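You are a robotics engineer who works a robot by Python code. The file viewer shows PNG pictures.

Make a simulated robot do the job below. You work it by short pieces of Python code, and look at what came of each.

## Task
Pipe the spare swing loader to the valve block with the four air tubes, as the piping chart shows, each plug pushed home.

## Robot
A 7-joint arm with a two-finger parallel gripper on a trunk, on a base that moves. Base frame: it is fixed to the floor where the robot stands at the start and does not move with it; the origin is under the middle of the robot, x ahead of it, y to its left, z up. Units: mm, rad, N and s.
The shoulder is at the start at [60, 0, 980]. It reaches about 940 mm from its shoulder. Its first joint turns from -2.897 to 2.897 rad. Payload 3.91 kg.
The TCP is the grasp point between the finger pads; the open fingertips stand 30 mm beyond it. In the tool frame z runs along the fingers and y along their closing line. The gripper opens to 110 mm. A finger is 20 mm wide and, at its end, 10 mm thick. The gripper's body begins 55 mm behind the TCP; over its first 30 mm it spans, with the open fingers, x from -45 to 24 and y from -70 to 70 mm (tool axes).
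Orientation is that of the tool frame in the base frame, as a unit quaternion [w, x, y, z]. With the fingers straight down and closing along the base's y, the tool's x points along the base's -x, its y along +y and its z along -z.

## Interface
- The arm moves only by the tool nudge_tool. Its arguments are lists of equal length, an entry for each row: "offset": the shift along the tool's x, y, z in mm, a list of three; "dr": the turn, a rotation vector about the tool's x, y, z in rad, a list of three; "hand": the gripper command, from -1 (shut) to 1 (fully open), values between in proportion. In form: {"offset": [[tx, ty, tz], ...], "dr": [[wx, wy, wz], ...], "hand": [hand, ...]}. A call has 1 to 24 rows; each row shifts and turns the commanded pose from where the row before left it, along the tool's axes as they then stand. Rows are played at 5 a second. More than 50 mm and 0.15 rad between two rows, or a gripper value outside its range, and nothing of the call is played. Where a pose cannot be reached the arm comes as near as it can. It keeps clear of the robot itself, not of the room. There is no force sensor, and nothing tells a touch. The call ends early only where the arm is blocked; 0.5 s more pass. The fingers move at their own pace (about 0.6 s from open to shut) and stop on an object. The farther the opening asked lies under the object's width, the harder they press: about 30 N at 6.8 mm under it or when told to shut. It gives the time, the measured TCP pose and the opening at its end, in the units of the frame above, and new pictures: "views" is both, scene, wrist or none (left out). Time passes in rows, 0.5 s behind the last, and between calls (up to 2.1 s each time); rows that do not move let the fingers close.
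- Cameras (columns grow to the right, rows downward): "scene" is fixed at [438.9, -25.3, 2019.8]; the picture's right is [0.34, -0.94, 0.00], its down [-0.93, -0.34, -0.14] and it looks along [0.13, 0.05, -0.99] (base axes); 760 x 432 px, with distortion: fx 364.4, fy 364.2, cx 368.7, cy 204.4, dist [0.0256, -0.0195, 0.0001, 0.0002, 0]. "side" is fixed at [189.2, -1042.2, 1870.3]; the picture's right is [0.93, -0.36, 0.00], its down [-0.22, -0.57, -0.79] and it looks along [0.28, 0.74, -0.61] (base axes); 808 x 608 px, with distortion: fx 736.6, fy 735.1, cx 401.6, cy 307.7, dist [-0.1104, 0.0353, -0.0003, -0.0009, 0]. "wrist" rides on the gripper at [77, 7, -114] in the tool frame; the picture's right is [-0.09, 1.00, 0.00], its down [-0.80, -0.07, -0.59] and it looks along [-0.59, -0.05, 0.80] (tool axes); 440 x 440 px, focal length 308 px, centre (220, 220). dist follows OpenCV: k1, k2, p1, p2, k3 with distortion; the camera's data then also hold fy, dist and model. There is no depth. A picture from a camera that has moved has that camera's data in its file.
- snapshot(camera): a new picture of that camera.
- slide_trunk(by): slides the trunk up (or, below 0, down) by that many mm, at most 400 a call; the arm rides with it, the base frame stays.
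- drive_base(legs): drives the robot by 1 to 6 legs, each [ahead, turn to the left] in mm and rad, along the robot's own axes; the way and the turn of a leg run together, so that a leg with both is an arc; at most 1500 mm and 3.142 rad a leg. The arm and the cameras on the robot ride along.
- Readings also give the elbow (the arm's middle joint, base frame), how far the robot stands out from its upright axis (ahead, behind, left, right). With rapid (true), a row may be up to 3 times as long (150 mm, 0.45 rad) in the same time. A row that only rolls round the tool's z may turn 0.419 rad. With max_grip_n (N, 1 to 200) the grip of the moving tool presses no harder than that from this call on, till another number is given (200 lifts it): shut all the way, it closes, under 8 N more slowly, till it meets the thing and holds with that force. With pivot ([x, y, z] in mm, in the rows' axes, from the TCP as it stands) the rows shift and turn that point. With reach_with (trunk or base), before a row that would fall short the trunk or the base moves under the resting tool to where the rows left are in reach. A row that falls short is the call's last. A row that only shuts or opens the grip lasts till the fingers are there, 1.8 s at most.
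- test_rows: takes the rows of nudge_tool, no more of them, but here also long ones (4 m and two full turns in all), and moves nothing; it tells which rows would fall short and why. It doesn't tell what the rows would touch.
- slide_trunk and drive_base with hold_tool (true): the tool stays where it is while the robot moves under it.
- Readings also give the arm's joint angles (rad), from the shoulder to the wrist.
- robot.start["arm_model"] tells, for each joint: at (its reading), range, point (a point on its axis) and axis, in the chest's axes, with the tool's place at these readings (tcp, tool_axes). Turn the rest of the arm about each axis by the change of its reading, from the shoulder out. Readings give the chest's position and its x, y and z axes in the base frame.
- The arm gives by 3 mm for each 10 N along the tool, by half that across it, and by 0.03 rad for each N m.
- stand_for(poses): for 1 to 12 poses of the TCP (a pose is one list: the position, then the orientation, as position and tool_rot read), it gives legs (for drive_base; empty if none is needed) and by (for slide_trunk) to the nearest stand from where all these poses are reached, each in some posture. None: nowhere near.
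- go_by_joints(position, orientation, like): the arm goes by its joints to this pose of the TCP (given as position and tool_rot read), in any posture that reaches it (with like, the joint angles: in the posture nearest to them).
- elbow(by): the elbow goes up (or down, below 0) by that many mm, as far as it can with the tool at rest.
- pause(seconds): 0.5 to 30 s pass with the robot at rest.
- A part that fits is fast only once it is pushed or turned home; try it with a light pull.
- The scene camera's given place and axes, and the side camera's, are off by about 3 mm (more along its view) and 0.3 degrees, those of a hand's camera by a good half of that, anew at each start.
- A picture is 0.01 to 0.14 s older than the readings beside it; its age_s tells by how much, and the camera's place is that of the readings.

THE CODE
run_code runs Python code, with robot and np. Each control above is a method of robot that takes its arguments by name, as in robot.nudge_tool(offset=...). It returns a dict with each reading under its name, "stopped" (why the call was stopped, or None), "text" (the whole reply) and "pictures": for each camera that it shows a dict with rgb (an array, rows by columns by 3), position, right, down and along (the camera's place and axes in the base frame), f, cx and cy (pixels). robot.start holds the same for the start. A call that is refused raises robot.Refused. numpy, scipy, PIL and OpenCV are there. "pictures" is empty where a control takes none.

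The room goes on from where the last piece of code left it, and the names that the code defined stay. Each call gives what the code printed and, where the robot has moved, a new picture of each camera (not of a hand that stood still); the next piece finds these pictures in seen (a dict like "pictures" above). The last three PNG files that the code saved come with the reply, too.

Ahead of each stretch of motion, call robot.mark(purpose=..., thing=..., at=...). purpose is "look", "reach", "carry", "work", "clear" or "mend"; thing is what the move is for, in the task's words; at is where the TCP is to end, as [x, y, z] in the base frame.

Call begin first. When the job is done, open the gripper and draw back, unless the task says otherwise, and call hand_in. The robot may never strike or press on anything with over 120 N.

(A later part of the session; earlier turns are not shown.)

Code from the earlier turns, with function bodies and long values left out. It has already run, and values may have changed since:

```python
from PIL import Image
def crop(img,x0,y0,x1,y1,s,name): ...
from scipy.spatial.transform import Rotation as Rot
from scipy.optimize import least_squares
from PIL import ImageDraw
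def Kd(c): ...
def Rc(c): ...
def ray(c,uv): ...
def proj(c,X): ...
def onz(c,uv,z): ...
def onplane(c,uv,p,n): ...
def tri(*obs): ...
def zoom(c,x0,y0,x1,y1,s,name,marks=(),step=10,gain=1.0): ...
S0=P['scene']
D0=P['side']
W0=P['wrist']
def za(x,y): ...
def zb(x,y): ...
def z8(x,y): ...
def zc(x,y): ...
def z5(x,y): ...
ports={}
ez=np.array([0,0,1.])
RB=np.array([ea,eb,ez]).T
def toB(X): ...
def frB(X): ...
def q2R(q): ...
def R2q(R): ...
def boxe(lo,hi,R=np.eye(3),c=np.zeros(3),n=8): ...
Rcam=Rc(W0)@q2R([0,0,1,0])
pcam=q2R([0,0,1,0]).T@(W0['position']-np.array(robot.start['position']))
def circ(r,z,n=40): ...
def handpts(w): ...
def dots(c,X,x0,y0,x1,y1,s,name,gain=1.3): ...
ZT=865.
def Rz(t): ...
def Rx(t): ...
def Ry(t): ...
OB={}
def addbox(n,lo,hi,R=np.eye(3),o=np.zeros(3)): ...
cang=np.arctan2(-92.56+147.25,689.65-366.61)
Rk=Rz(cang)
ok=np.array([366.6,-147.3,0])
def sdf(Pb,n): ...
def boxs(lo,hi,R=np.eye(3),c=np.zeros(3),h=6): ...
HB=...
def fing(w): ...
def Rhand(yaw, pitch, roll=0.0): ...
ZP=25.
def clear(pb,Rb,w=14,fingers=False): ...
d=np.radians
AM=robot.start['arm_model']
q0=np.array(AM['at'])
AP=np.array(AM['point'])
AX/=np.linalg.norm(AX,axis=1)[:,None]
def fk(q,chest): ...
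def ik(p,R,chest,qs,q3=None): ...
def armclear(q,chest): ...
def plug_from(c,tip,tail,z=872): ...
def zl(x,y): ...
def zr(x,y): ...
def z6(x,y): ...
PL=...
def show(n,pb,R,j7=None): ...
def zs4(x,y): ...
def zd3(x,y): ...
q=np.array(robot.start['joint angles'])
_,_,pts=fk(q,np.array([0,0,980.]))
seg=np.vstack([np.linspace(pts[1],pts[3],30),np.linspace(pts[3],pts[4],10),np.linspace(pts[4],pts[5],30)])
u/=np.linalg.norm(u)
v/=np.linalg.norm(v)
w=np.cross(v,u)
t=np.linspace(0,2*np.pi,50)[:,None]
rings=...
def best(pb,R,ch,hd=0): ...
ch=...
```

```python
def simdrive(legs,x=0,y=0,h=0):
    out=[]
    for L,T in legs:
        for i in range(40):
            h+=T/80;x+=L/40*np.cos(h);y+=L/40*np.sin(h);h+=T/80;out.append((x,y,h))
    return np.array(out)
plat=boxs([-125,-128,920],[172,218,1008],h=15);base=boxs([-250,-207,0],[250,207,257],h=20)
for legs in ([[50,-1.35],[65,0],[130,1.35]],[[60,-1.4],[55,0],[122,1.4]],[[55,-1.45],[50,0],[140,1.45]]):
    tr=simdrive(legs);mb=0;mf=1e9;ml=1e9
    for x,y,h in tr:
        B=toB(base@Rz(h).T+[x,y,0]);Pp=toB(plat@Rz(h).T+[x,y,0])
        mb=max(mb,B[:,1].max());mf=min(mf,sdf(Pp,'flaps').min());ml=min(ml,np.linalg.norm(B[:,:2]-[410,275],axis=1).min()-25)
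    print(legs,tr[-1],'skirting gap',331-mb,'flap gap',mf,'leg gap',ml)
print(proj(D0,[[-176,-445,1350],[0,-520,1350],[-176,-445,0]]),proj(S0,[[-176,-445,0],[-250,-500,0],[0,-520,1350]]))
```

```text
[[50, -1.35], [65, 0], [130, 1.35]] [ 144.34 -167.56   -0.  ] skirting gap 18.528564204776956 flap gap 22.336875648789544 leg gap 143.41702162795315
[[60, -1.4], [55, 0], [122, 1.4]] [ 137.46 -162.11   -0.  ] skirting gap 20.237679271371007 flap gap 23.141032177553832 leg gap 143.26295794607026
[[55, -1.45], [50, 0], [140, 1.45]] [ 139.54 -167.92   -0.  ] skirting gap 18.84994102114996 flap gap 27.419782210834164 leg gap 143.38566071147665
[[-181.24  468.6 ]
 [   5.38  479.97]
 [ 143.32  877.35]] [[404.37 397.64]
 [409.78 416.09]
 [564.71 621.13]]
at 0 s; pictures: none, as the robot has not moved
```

```python
robot.mark(purpose="reach",thing="black air tube's plug (stand at the bench)",at=[432,-452,1365])
r=robot.slide_trunk(by=180);print(r['text'])
r=robot.drive_base(legs=[[55,-1.45],[52,0],[132,1.45]]);print(r['text'])
```

```text
time_s: 2.8
position: [296.6, -284.8, 1365.8]
tool_rot: [0.0, 0.0, 1.0, 0.0]
grip_width: 109.8
joint angles: [-0.021, -0.072, -0.84, 1.641, -0.054, 1.55, -0.817]
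elbow: [56.4, -29.0, 1541.8]
trunk travel left (down, up): [-605.0, 5.0]
robot x, y, heading: [-2.9, -1.3, -0.002]
stands out: [352.0, 250.0, 258.0, 355.0]
chest position: [-0.1, 0.7, 1159.8]
chest axes: [[1.0, 0.0, 0.0], [0.0, 1.0, 0.0], [0.0, 0.0, 1.0]]
time_s: 11.0
position: [431.0, -450.5, 1366.0]
tool_rot: [0.0, -0.001, 1.0, 0.001]
grip_width: 109.8
joint angles: [-0.019, -0.073, -0.84, 1.639, -0.054, 1.55, -0.819]
elbow: [192.4, -192.1, 1538.8]
trunk travel left (down, up): [-605.0, 5.0]
robot x, y, heading: [134.8, -164.5, 0.006]
stands out: [351.0, 250.0, 258.0, 356.0]
chest position: [133.1, -166.1, 1158.5]
chest axes: [[1.0, 0.0041, 0.0], [-0.0041, 1.0, 0.0], [0.0, 0.0, 1.0]]
at 11 s; pictures: scene, wrist, side
```

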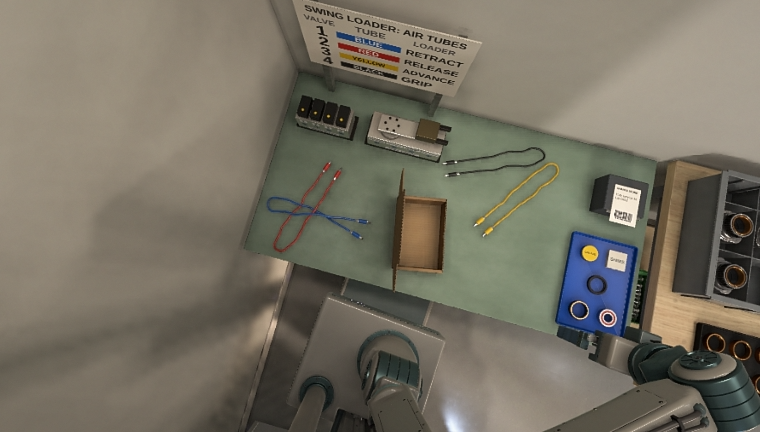

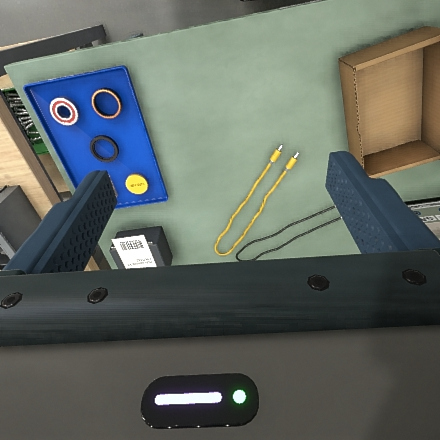

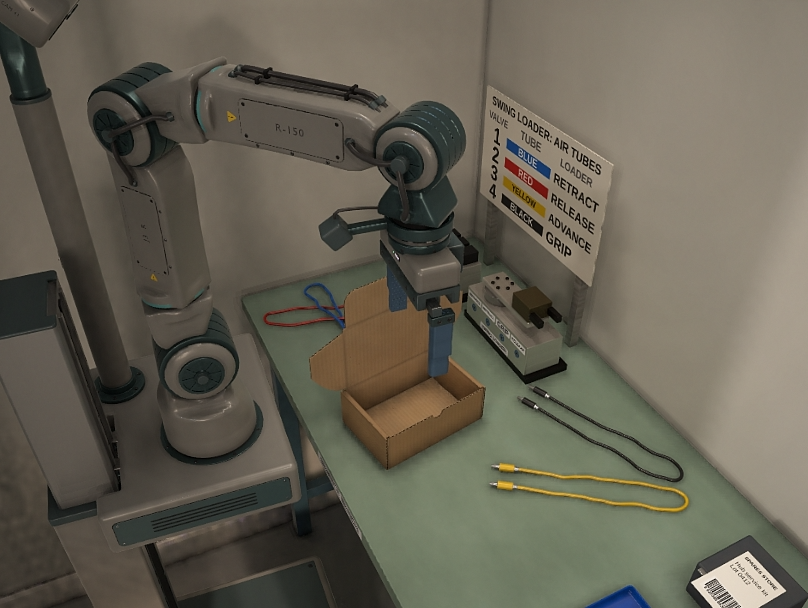

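```python
from scipy.spatial.transform import Slerp
from scipy.interpolate import PchipInterpolator
LOG=[];ST={'r':r}
def meas(r=None):
    r=r or ST['r'];return toB(np.array(r['position'])),RB.T@q2R(r['tool_rot'])
def hv(w): return float(np.clip(w/55.-1,-1,1))
def chest(): return np.array(ST['r']['chest position'])
def report():
    r=ST['r'];p,R=meas();
    e=p-ST['p'];er=np.degrees(Rot.from_matrix(R@ST['R'].T).as_rotvec())
    q=np.array(r['joint angles'])
    print('t',r['time_s'],'stopped',r['stopped'],'TCP(b)',p,'err',e,'rot err',er,'w',r['grip_width'],'q',q,'chest z',r['chest position'][2],'arm',armclear(q,chest()))
def plan(wps,vmax=40.,wmax=0.13,ease=True,nmin=1):
    # wps: list of (p,R,width) in bench axes; smooth path through them from the commanded pose
    Pp=np.array([ST['p']]+[w[0] for w in wps]);Rs=[ST['R']]+[w[1] for w in wps];Ws=np.array([ST['w']]+[w[2] for w in wps],float)
    c=[max(np.linalg.norm(Pp[i+1]-Pp[i])/vmax,Rot.from_matrix(Rs[i].T@Rs[i+1]).magnitude()/wmax,1e-3) for i in range(len(wps))]
    s=np.r_[0,np.cumsum(c)];f=PchipInterpolator(s,Pp) if len(s)>2 else (lambda u:Pp[0]+np.outer(u/s[-1],Pp[1]-Pp[0]));sl=Slerp(s,Rot.from_matrix(Rs))
    n=max(nmin,int(np.ceil(s[-1]))+(1 if ease and s[-1]>1 else 0))
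    while True:
        wt=np.ones(n)
        if ease and n>2: wt[0]=.6;wt[-1]=.45
        u=np.minimum(np.cumsum(wt)/wt.sum()*s[-1],s[-1]);PP=f(u);RR=sl(u).as_matrix();WW=np.interp(u,s,Ws)
        A=np.vstack([Pp[:1],PP]);B=Rot.from_matrix(np.concatenate([[Rs[0]],RR]))
        if np.linalg.norm(np.diff(A,axis=0),axis=1).max()<49 and (B[:-1].inv()*B[1:]).magnitude().max()<0.148: break
        n+=1
    return list(zip(PP,RR,WW))
def rows(path):
    p,R=ST['p'],ST['R'];o=[];dr=[];h=[]
    for P1,R1,w in path:
        o.append((R.T@(P1-p)).tolist());dr.append(Rot.from_matrix(R.T@R1).as_rotvec().tolist());h.append(hv(w));p,R=P1,R1
    return dict(offset=o,dr=dr,hand=h)
def check(path,test=True,verbose=False):
    q=np.array(ST['r']['joint angles']);hc=[];ac=[]
    for P1,R1,w in path:
        hc.append(clear(P1,R1,max(w,14),True));q,e=ik(frB(P1),RB@R1,chest(),q);ac.append(armclear(q,chest()))
        if verbose: print(P1,hc[-1],ac[-1],q)
    print(len(path),'rows; hand',min(hc),int(np.argmin([x[0] for x in hc])),'arm',min(ac),'q end',q)
    if test: print(robot.test_rows(**rows(path[:24]))['text'])
def run(path,views='wrist',**kw):
    for i in range(0,len(path),24):
        seg=path[i:i+24];last=i+24>=len(path)
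        r=robot.nudge_tool(**rows(seg),**({'views':views} if last and views else {}),**kw)
        ST.update(r=r,p=np.array(seg[-1][0]),R=np.array(seg[-1][1]),w=seg[-1][2])
        if r['stopped'] or 'short' in r['text']: print(r['text']);break
    if 'wrist' in r['pictures']: LOG.append(dict(c=r['pictures']['wrist'],p=ST['p'].copy(),R=ST['R'].copy(),r=r))
    report();return r
def tcp(plug,R,back=0): return np.array(plug)-R@[0,0,ZP+back]
Rg=Rhand(PL['blk2'][1],d(20));pg=tcp(PL['blk2'][0],Rg,100)
qs=np.array(r['joint angles'])
qg,e=ik(frB(pg),RB@Rg,chest(),np.array([0.3,1,0.3,1.2,0,1.2,-2.2]),0.3);print(qg,e,pg,frB(pg))
for t in np.linspace(0,1,11):
    q=qs+(qg-qs)*t;a,B,_=fk(q,chest());print(toB(a),clear(toB(a),RB.T@B,110,True),armclear(q,chest()))
```

```text
[ 0.34  0.99  0.3   1.18  0.03  1.21 -2.24] 2.281258103933887e-13 [ 772.34 -293.98  989.46] [ 795.42 -224.16  989.46]
[ 387.49 -488.26 1365.34] (np.float64(335.0), 'lid') (146, 'flaps')
[ 443.14 -481.86 1354.04] (np.float64(320.2), 'lid') (146, 'flaps')
[ 498.   -472.85 1332.68] (np.float64(307.1), 'lid') (146, 'flaps')
[ 550.26 -461.04 1302.14] (np.float64(294.2), 'lid') (146, 'flaps')
[ 598.39 -446.16 1263.86] (np.float64(281.0), 'lid') (146, 'flaps')
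[ 641.29 -428.02 1219.71] (np.float64(254.2), 'wallB') (146, 'flaps')
[ 678.31 -406.51 1171.9 ] (np.float64(215.3), 'wallB') (145, 'flaps')
[ 709.35 -381.76 1122.78] (np.float64(183.3), 'wallB') (137, 'lid')
[ 734.77 -354.19 1074.66] (np.float64(138.6), 'jaws') (125, 'lid')
[ 755.4  -324.55 1029.65] (np.float64(92.6), 'jaws') (113, 'lid')
[ 772.34 -293.98  989.46] (np.float64(55.1), 'loader') (103, 'lid')
at 11 s; pictures: none, as the robot has not moved
```

```python
robot.mark(purpose="reach",thing="black air tube's first plug",at=frB(tcp(PL['blk2'][0],Rg)).round().tolist())
r=robot.go_by_joints(position=frB(pg).tolist(),orientation=R2q(RB@Rg),like=qg.tolist());print(r['text'])
ST.update(r=r,p=pg.copy(),R=Rg.copy(),w=110.);report()
s=robot.snapshot(camera='wrist');c=s['pictures']['wrist'];LOG.append(dict(c=c,p=ST['p'].copy(),R=ST['R'].copy(),r=s));print(s['text'])
zoom(c,0,0,440,300,3,'a.png',step=20,marks=proj(c,frB([PL['blk1'][0],PL['blk2'][0]])))
```

```text
time_s: 14.1
position: [795.4, -223.6, 989.5]
tool_rot: [-0.086, 0.851, -0.497, -0.149]
grip_width: 109.8
joint angles: [0.346, 0.988, 0.297, 1.187, 0.024, 1.206, -2.243]
elbow: [514.3, -266.3, 1339.1]
trunk travel left (down, up): [-605.0, 5.0]
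robot x, y, heading: [134.8, -164.5, 0.006]
stands out: [748.0, 250.0, 258.0, 258.0]
chest position: [133.4, -166.0, 1158.3]
chest axes: [[1.0, 0.004, -0.0002], [-0.004, 1.0, -0.0001], [0.0002, 0.0001, 1.0]]
t 14.1 stopped None TCP(b) [ 772.37 -293.42  989.5 ] err [0.03 0.56 0.04] rot err [-0.22  0.01  0.06] w 109.8 q [ 0.35  0.99  0.3   1.19  0.02  1.21 -2.24] chest z 1158.3 arm (103, 'lid')
taken
at 14 s; pictures: scene, wrist, side, a.png
```

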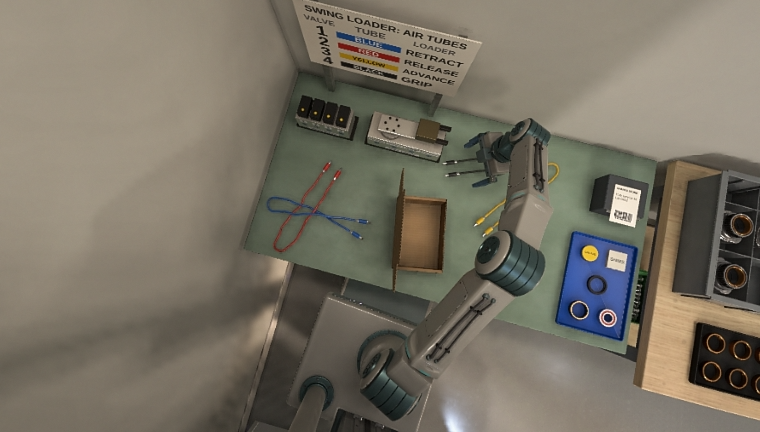

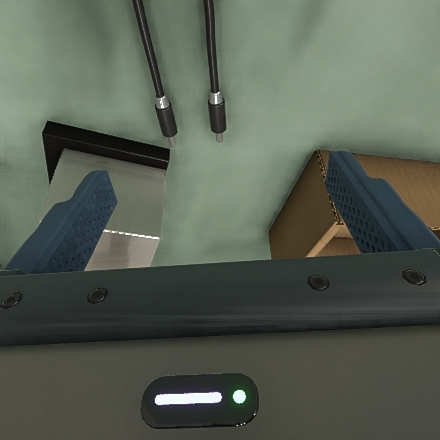

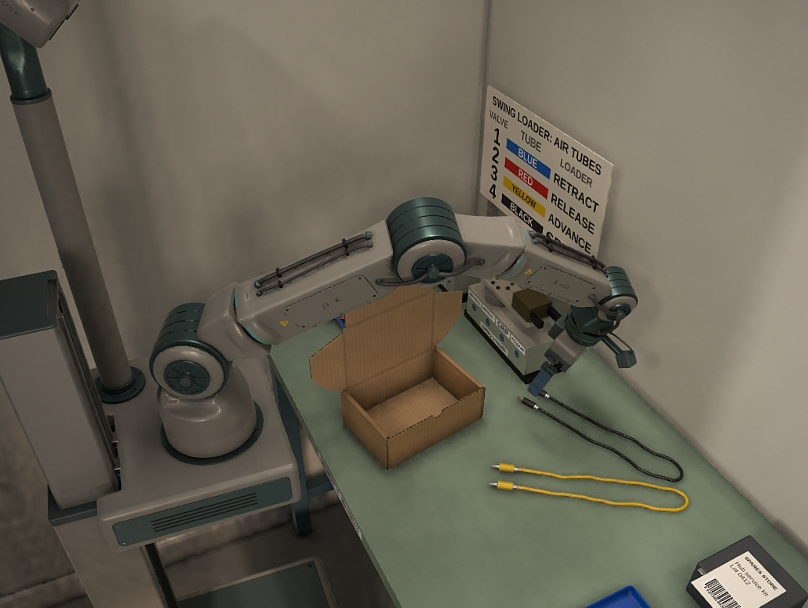

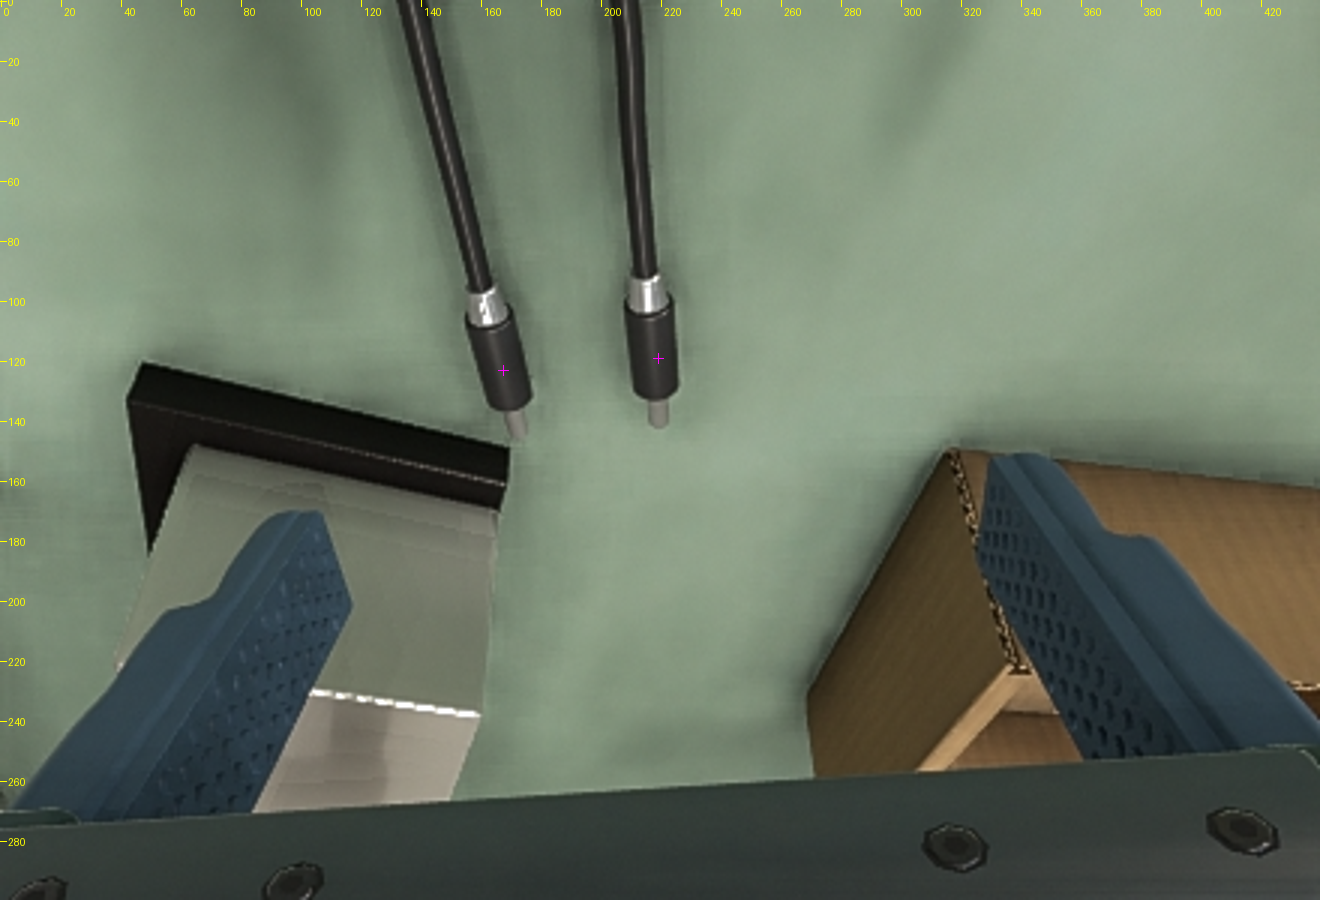

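```python
path=plan([(tcp(PL['blk2'][0],Rg,22),Rg,32)],vmax=25);check(path)
r=run(path);c=LOG[-1]['c']
zoom(c,120,100,310,270,7,'a.png',gain=1.3,marks=proj(c,frB([PL['blk1'][0],PL['blk2'][0]])))
zoom(LOG[0]['c'],140,80,240,160,12,'b.png',gain=1.3)
```

```text
5 rows; hand (np.float64(40.0), 'lplate') 4 arm (91, 'lid') q end [ 0.32  1.06  0.29  1.27  0.02  1.04 -2.24]
every row is in reach
t 15.4 stopped None TCP(b) [ 761.59 -267.96  914.8 ] err [ 0.22  1.7  -1.37] rot err [-0.09  0.22 -0.07] w 31.9 q [ 0.32  1.07  0.3   1.27  0.01  1.04 -2.23] chest z 1158.3 arm (91, 'lid')
at 15 s; pictures: scene, wrist, side, a.png, b.png
```

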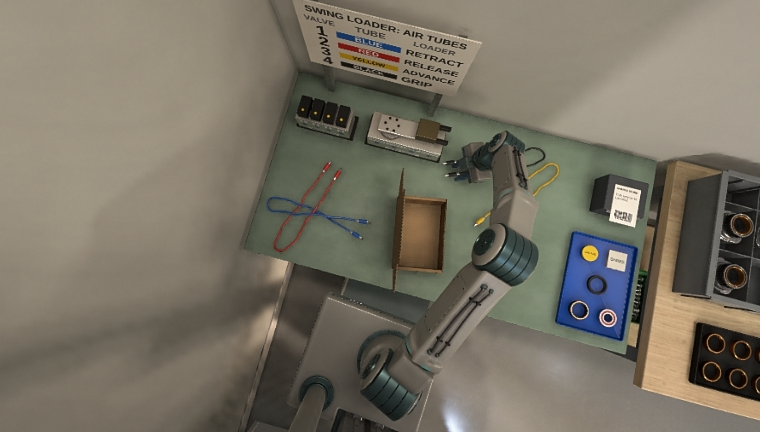

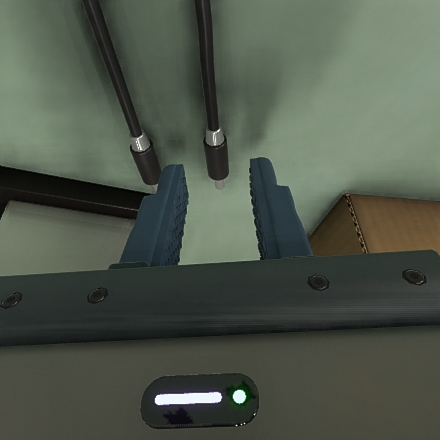

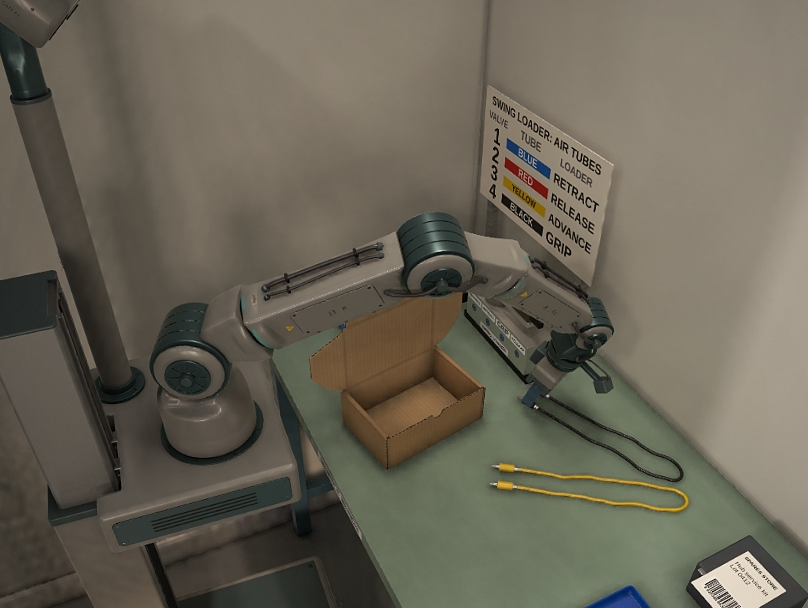

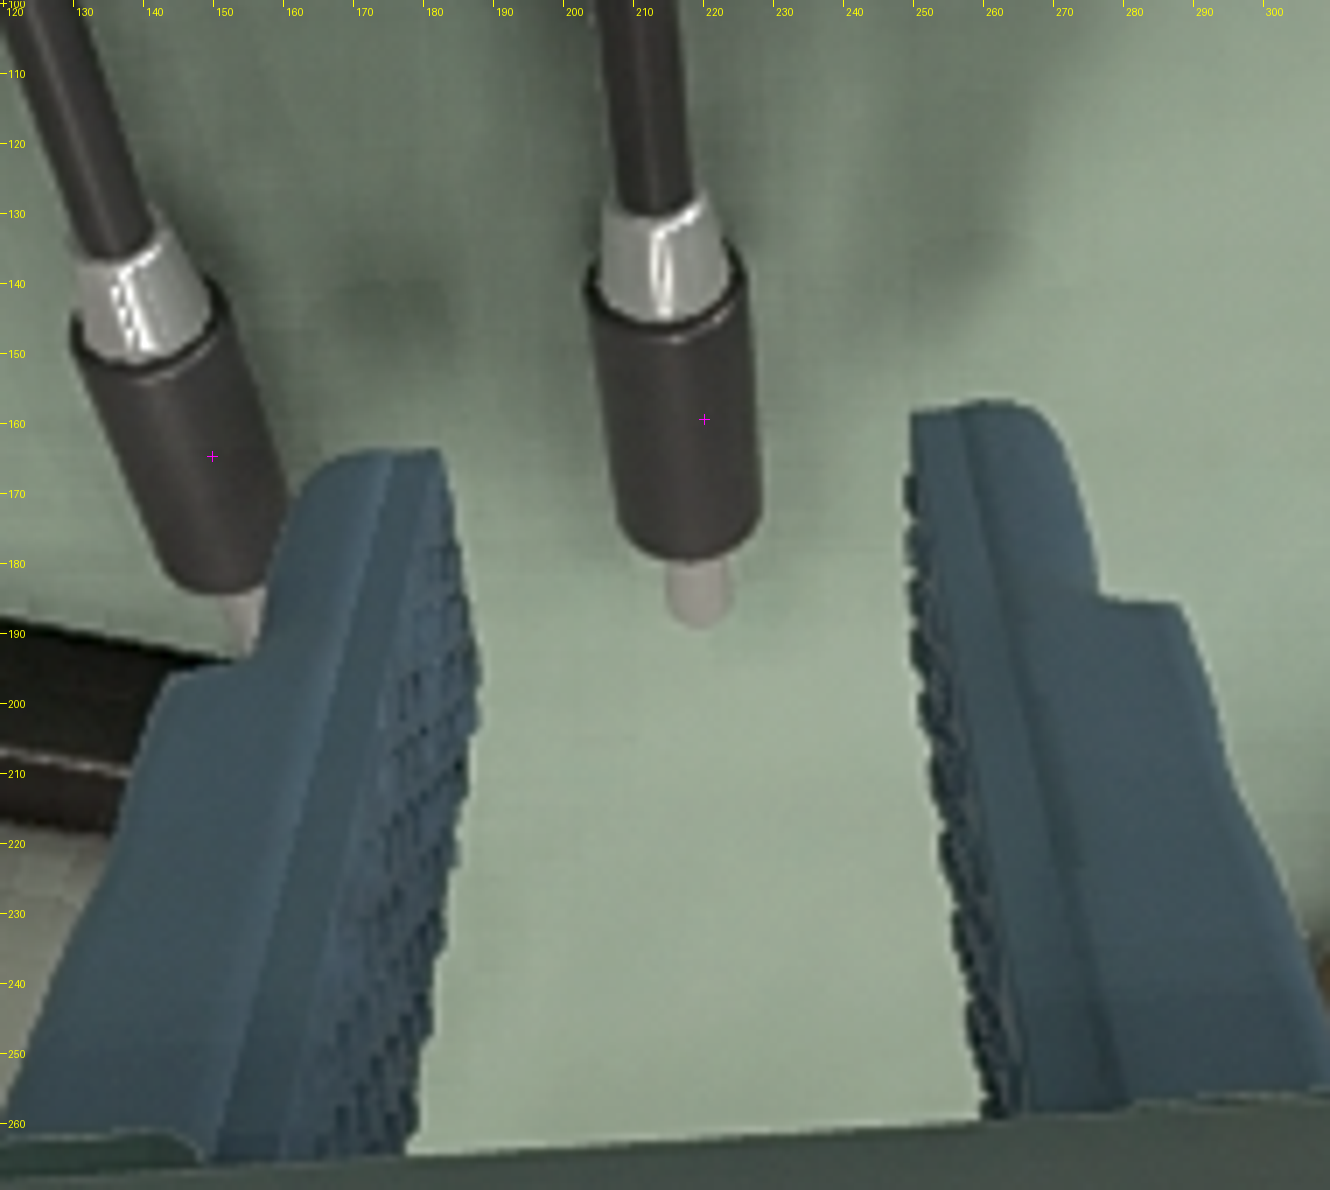

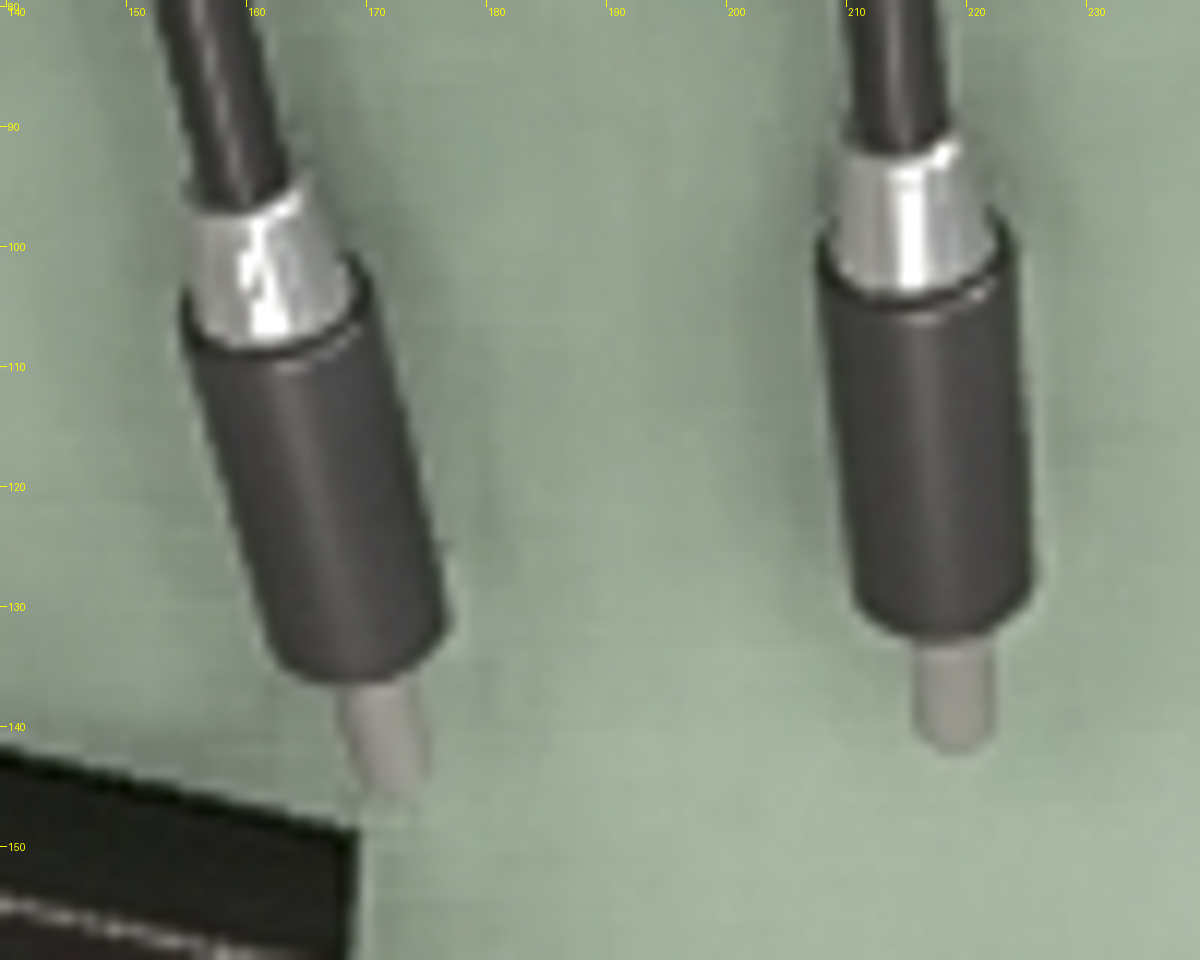

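```python
from scipy.ndimage import map_coordinates,gaussian_filter
def camB(c):
    return dict(C=toB(c['position']),M=Rc(c)@RB,rgb=c['rgb'])
def camT(c,dp=np.zeros(3),dw=np.zeros(3)):
    return dict(C=pcam+dp,M=Rcam@Rot.from_rotvec(dw).as_matrix().T,rgb=c['rgb'])
def pj(k,X):
    Y=(np.atleast_2d(X)-k['C'])@k['M'].T;return 308*Y[:,:2]/Y[:,2:]+CXY
CXY=np.array([219.5,219.5])
def bp(k,uv,p,n):
    v=k['M'].T@np.r_[(np.array(uv)-CXY)/308,1];return k['C']+v*np.dot(np.array(p)-k['C'],n)/np.dot(v,n)
def frame(k,S,u):
    v=k['C']-S;v=v-u*np.dot(v,u);D=np.linalg.norm(v);v/=D;return v,np.cross(u,v),D
def side(k,S,u,r,s0,s1,n):
    v,w,D=frame(k,S,u);sn=r/D;cs=np.sqrt(1-sn*sn);s=np.linspace(s0,s1,n)[:,None]
    return [S+u*s+r*(sn*v+sg*cs*w) for sg in(1,-1)]
def arc(k,S,u,r,s,a0=-65,a1=65,n=9):
    v,w,D=frame(k,S,u);t=np.radians(np.linspace(a0,a1,n))[:,None];return [S+u*s+r*(np.cos(t)*v+np.sin(t)*w)]
def plugcurves(k,S,u,G,parts='bfrst'):
    cv=[]
    if 'b' in parts: cv+=side(k,S,u,G['R'],-G['L']+2,-2,12)
    if 'f' in parts: cv+=arc(k,S,u,G['R'],0,-60,60)
    if 'r' in parts: cv+=arc(k,S,u,G['rf'],-G['L'],-55,55,7)
    if 's' in parts: cv+=side(k,S,u,G['r'],G.get('s0',7),G['l']-1.5,5)
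    if 't' in parts: cv+=arc(k,S,u,G['rt'],G['l'],-55,55,5)
    return cv
def pn(k,cv):
    Pp=[];N=[]
    for x in cv:
        p=pj(k,x);t=np.gradient(p,axis=0);t/=np.linalg.norm(t,axis=1)[:,None];Pp.append(p);N.append(np.c_[-t[:,1],t[:,0]])
    return np.vstack(Pp),np.vstack(N)
def edges(k,Pp,N,rng=2.5):
    if 'f' not in k: k['f']=k['rgb'].astype(float)
    s=np.arange(-rng-1,rng+1.01,.1);T=np.c_[N[:,1],-N[:,0]];prof=0
    for o in(-.6,0,.6):
        X=Pp[:,None]+N[:,None]*s[None,:,None]+o*T[:,None]
        prof=prof+np.stack([map_coordinates(k['f'][...,ch],[X[...,1],X[...,0]],order=3,mode='nearest') for ch in range(3)],-1)/3
    g=np.linalg.norm(prof[:,14:]-prof[:,:-14],axis=2);sm=s[7:-7];g2=g*np.exp(-.5*(sm/(1.2*rng))**2)
    i=g2.argmax(1);out=[]
    for j,ii in enumerate(i):
        lo=max(ii-8,0);hi=min(ii+9,len(sm));w=np.maximum(g[j,lo:hi]-.7*g[j,lo:hi].max(),0);out.append((w*sm[lo:hi]).sum()/(w.sum()+1e-9))
    return Pp+N*np.array(out)[:,None],g.max(1)
def fitc(fun,x0,prior=None,rngs=(4,2.5,1.5,1.5),verbose=True):
    x=np.array(x0,float)
    for rng in rngs:
        E=[]
        for k,cv in fun(x):
            Pp,N=pn(k,cv);e,g=edges(k,Pp,N,rng);E.append((e,N,np.clip(g/25,0,1)))
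        def res(x):
            o=[((pn(k,cv)[0]-e)*N).sum(1)*w for (k,cv),(e,N,w) in zip(fun(x),E)]
            return np.concatenate(o+([prior(x)] if prior else []))
        s=least_squares(res,x,loss='soft_l1',f_scale=.3);x=s.x
    if verbose: print('rms',round(float(np.sqrt(np.mean(s.fun**2))),2),'med',round(float(np.median(abs(s.fun))),2))
    return x
def drawc(k,cv,name,box=None,s=8,gain=1.3):
    Pp=np.vstack([pj(k,x) for x in cv])
    if box is None:
        lo=np.maximum(Pp.min(0)-25,0).astype(int);hi=np.minimum(Pp.max(0)+25,440).astype(int);box=(lo[0],lo[1],hi[0],hi[1])
    x0,y0,x1,y1=box;s=min(s,1100//max(x1-x0,y1-y0));zoom(k['rgb'],x0,y0,x1,y1,s,name,gain=gain);im=Image.open(name);dd=ImageDraw.Draw(im)
    for m in Pp:
        a=(m[0]-x0+.5)*s;b=(m[1]-y0+.5)*s;dd.ellipse([a-1.5,b-1.5,a+1.5,b+1.5],fill=(255,0,255))
    im.save(name)
def uvec(yaw,el=0): return np.array([np.cos(yaw)*np.cos(el),np.sin(yaw)*np.cos(el),np.sin(el)])
G=dict(R=6.5,L=26,rf=5.3,r=2.9,l=13,rt=2.5)
ks=[camB(l['c']) for l in LOG]
# single-view fits with the shoulder height free and the radius fixed
for i,k in enumerate(ks):
    S=bp(k,[(217.8,128.3),(217.7,173.5)][i],[0,0,872],ez)
    fun=lambda x:[(k,plugcurves(k,x[:3],uvec(x[3]),dict(G,L=x[4],l=x[5],r=x[6])))]
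    x=fitc(fun,[*S,PL['blk2'][1],26,13,2.9]);print(x,np.degrees(x[3]))
drawc(k,fun(x)[0][1],'a.png')
def za7(x,y): return np.array((120+x/7-.5,100+y/7-.5))
for nm,a,b in [('shoulder',(217.8,128.3),(217.7,173.5)),('carton bottom corner',(948/3-.5,449/3-.5),None)]:
    if b: print(nm,toB(tri((LOG[0]['c'],a),(LOG[1]['c'],b))[0]),toB(tri((LOG[1]['c'],b),(D0,z6(257,178)))[0]),toB(tri((S0,zr(133,402)),(D0,z6(257,178)))[0]))
zoom(LOG[0]['c'],290,130,370,240,9,'b.png');zoom(LOG[1]['c'],310,180,400,270,10,'c.png')
```

```text
rms 0.11 med 0.09
[ 749.26 -239.44  863.04    1.98   27.07   13.93    3.12] 113.60085551861702
rms 0.12 med 0.09
[ 749.9  -238.95  866.52    1.98   26.98   14.19    3.1 ] 113.5707368397757
shoulder [ 755.78 -253.59  881.72] [ 751.07 -240.31  869.03] [ 751.07 -242.52  871.68]
at 15 s; pictures: a.png, b.png, c.png
```

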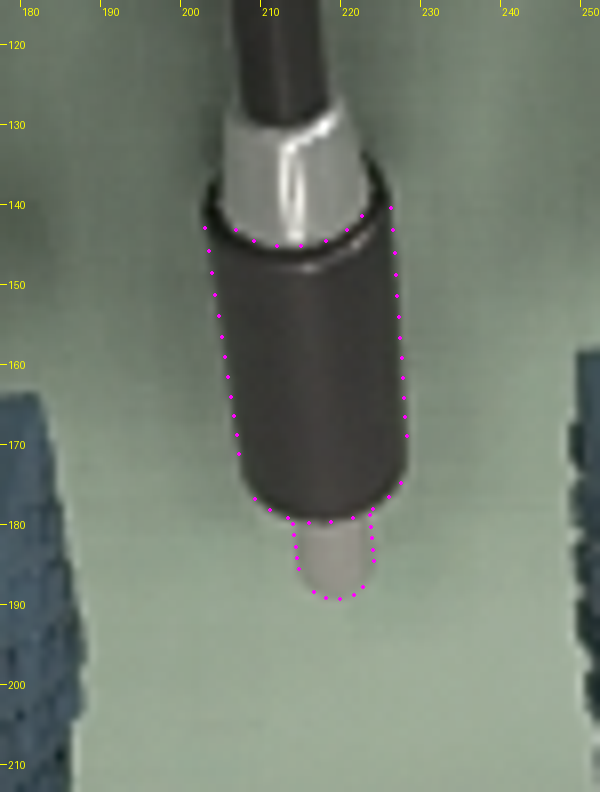

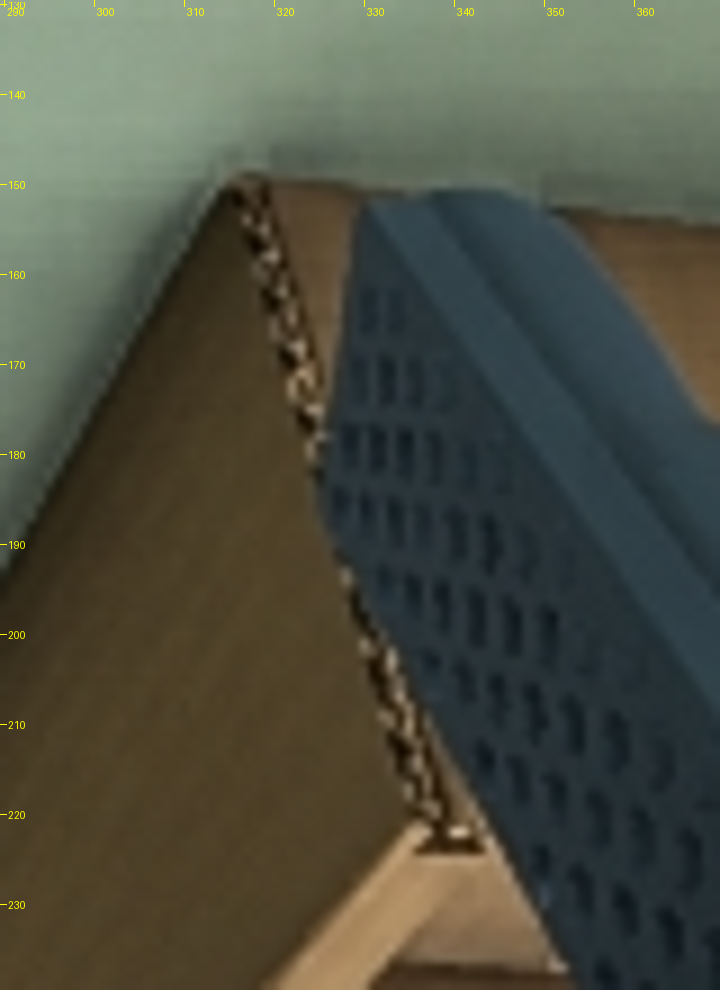

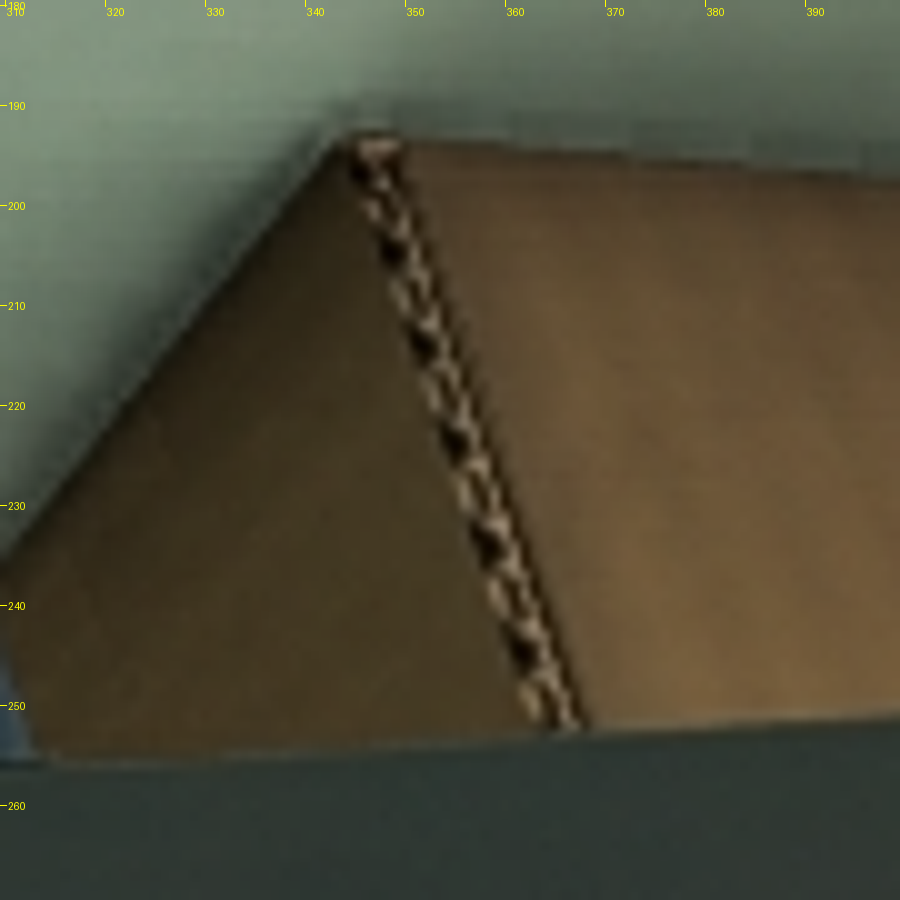

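```python
obs=[([10,-55.9,30],(107,170.2)),([10,55.9,30],(329,152.2)),([10,-17,30],(182.3,163.8)),([10,17,30],(249.8,158.5)),([-10,-55.9,30],(117.5,200.5)),([-10,55.9,30],(324.8,187))]
def rs(x):
    k=camT(W0,x[:3]);return np.concatenate([pj(k,np.array([np.sign(X[0])*x[3],X[1],X[2]]))[0]-uv for X,uv in obs])
s=least_squares(rs,[0,0,0,10]);print(s.x,s.fun)
DP=s.x[:3].copy();DW=np.zeros(3)
def pose(l,a=.5):
    p,R=meas(l['r']) if 'position' in l['r'] else l['m']
    return l['p']+a*(p-l['p']),Rot.from_rotvec(a*Rot.from_matrix(R@l['R'].T).as_rotvec()).as_matrix()@l['R']
def posec(c):
    R=RB.T@Rc(c).T@Rcam;return toB(c['position'])-R@pcam,R
for l in LOG: l['m']=posec(l['c']);print(l['m'][0],l['p'])
print(meas()[0],np.degrees(Rot.from_matrix(meas()[1]@LOG[1]['m'][1].T).as_rotvec()))
def wcam(l,a=.5,dp=np.zeros(3),dw=np.zeros(3)):
    p,R=l['m'];p=l['p']+a*(p-l['p'])+dp
    R=Rot.from_rotvec(dw).as_matrix()@R
    return dict(C=p+R@(pcam+DP),M=Rcam@Rot.from_rotvec(DW).as_matrix().T@R.T,rgb=l['c']['rgb'],p=p,R=R)
cc=[(316.6,149.2),(346.8,192.8)]
def fun(x):
    g=dict(G,R=x[7],L=x[8],l=x[9],r=x[10],rf=5.05,rt=2.4);out=[]
    for i in range(2):
        k=wcam(LOG[i],.5,x[11:14]*(i-.5),x[14:17]*(i-.5))
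        out.append((k,plugcurves(k,np.r_[x[0:2],x[6]],uvec(x[2]),g)+plugcurves(k,np.r_[x[3:5],x[6]],uvec(x[5]),g,'bfr' if i==0 else 'r')+(side(k,np.r_[x[3:5],x[6]],uvec(x[5]),g['R'],-24,-10,8) if i else [])))
    return out
def prior(x):
    o=[x[11:14]*.25/1.0,x[14:17]*.25/.002]
    for i in range(2):
        k=wcam(LOG[i],.5,x[11:14]*(i-.5),x[14:17]*(i-.5));o.append((pj(k,np.r_[x[17:19],x[6]-x[7]])[0]-cc[i])*.7)
    return np.concatenate(o)
k=wcam(LOG[1]);S2=bp(k,(217.7,173.5),[0,0,870],ez);S1=bp(wcam(LOG[0]),(169,132),[0,0,870],ez)
x=fitc(fun,[*S2[:2],1.982,*S1[:2],1.94,870,6.2,26,13.5,3,0,0,0,0,0,0,658,-243],prior);print(x[:11],x[11:14],np.degrees(x[14:17]),x[17:])
o=fun(x);drawc(*o[0],'a.png');drawc(*o[1],'b.png')
```

```text
[1.01 0.73 3.19 9.62] [-0.07 -0.03  0.06 -0.16 -0.    0.22  0.03  0.01  0.16  1.11 -0.18 -1.1 ]
[ 772.64 -295.7   988.55] [ 772.34 -293.98  989.46]
[ 761.66 -268.78  915.8 ] [ 761.37 -269.66  916.17]
[ 761.59 -267.96  914.8 ] [ 0.07  0.09 -0.14]
rms 0.12 med 0.08
[ 751.64 -246.73    1.98  787.57 -231.      1.98  870.43    6.15   25.64   13.3     2.95] [-0.19 -0.15  0.17] [-0.    0.01 -0.02] [ 657.57 -247.13]
at 15 s; pictures: a.png, b.png
```

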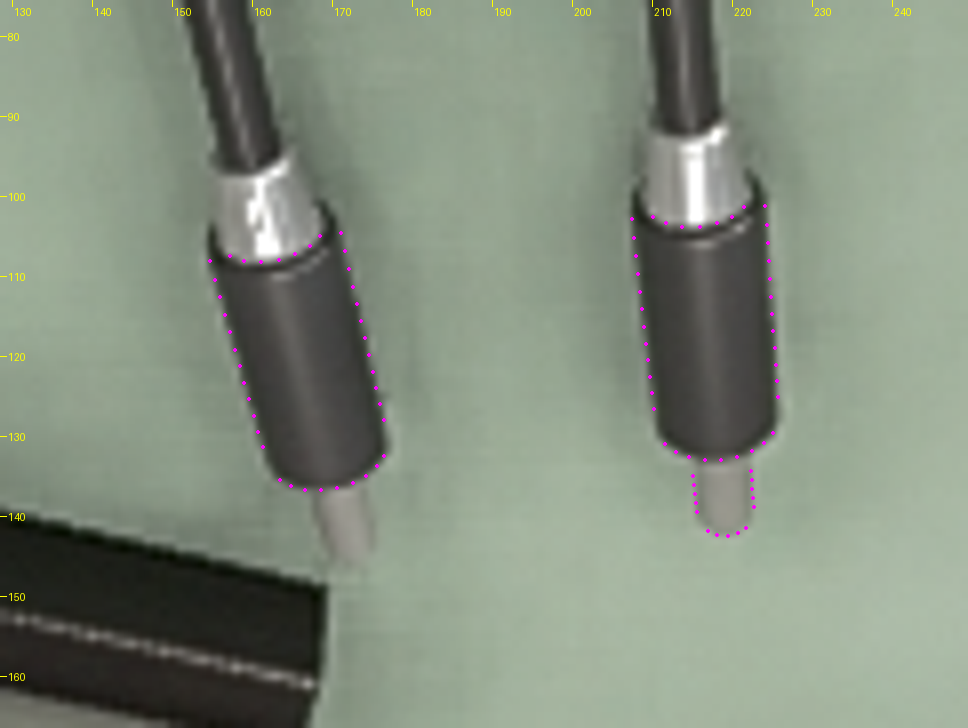

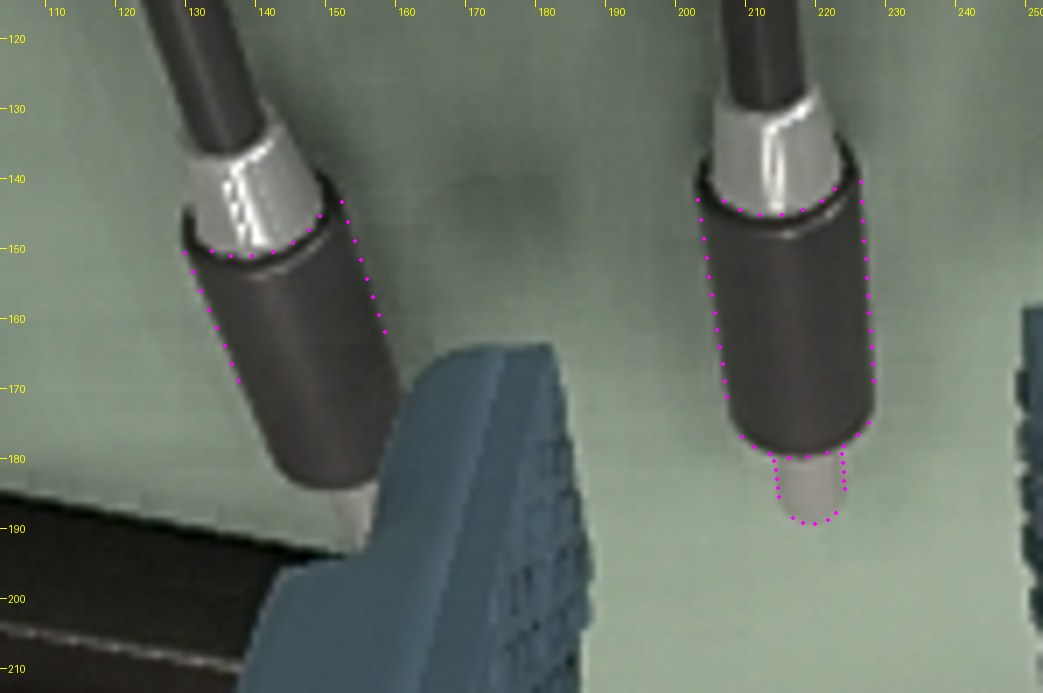

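```python
G=dict(R=6.15,L=25.65,rf=5.05,r=2.95,l=13.3,rt=2.4);ZPL=870.4;ZP=26.7;BACK=15.5
S_blk1=np.r_[x[3:5],ZPL];Y_blk1=x[5]
S=np.r_[x[:2],ZPL];Y=x[2];print(np.degrees(Y),np.degrees(Y_blk1))
Rg=Rhand(Y,d(20));pg=tcp(S-BACK*uvec(Y),Rg)
off=wcam(LOG[-1])['p']-ST['p'];print(pg,off)
pg=pg-off*[1,1,0]
path=plan([(pg,Rg,30)],vmax=12)
r=run(path);
r=run([(pg,Rg,0)])
for l in LOG[-2:]: l['m']=posec(l['c'])
zoom(LOG[-2]['c'],160,110,280,250,8,'a.png',gain=1.3);zoom(LOG[-1]['c'],160,110,280,250,8,'b.png',gain=1.3)
```

```text
113.58309559031659 113.51698313613201
[ 761.5  -269.3   895.49] [ 0.14  0.44 -0.18]
t 16.3 stopped None TCP(b) [ 762.79 -270.28  894.6 ] err [ 1.44 -0.53 -0.89] rot err [-0.18  0.17  0.37] w 30.9 q [ 0.32  1.1   0.29  1.26  0.01  1.02 -2.24] chest z 1158.3 arm (87, 'lid')
t 16.9 stopped None TCP(b) [ 761.26 -269.44  895.4 ] err [-0.09  0.31 -0.09] rot err [-0.18  0.2   0.21] w 10.9 q [ 0.32  1.1   0.29  1.26  0.01  1.02 -2.23] chest z 1158.3 arm (87, 'lid')
at 17 s; pictures: scene, wrist, side, a.png, b.png
```

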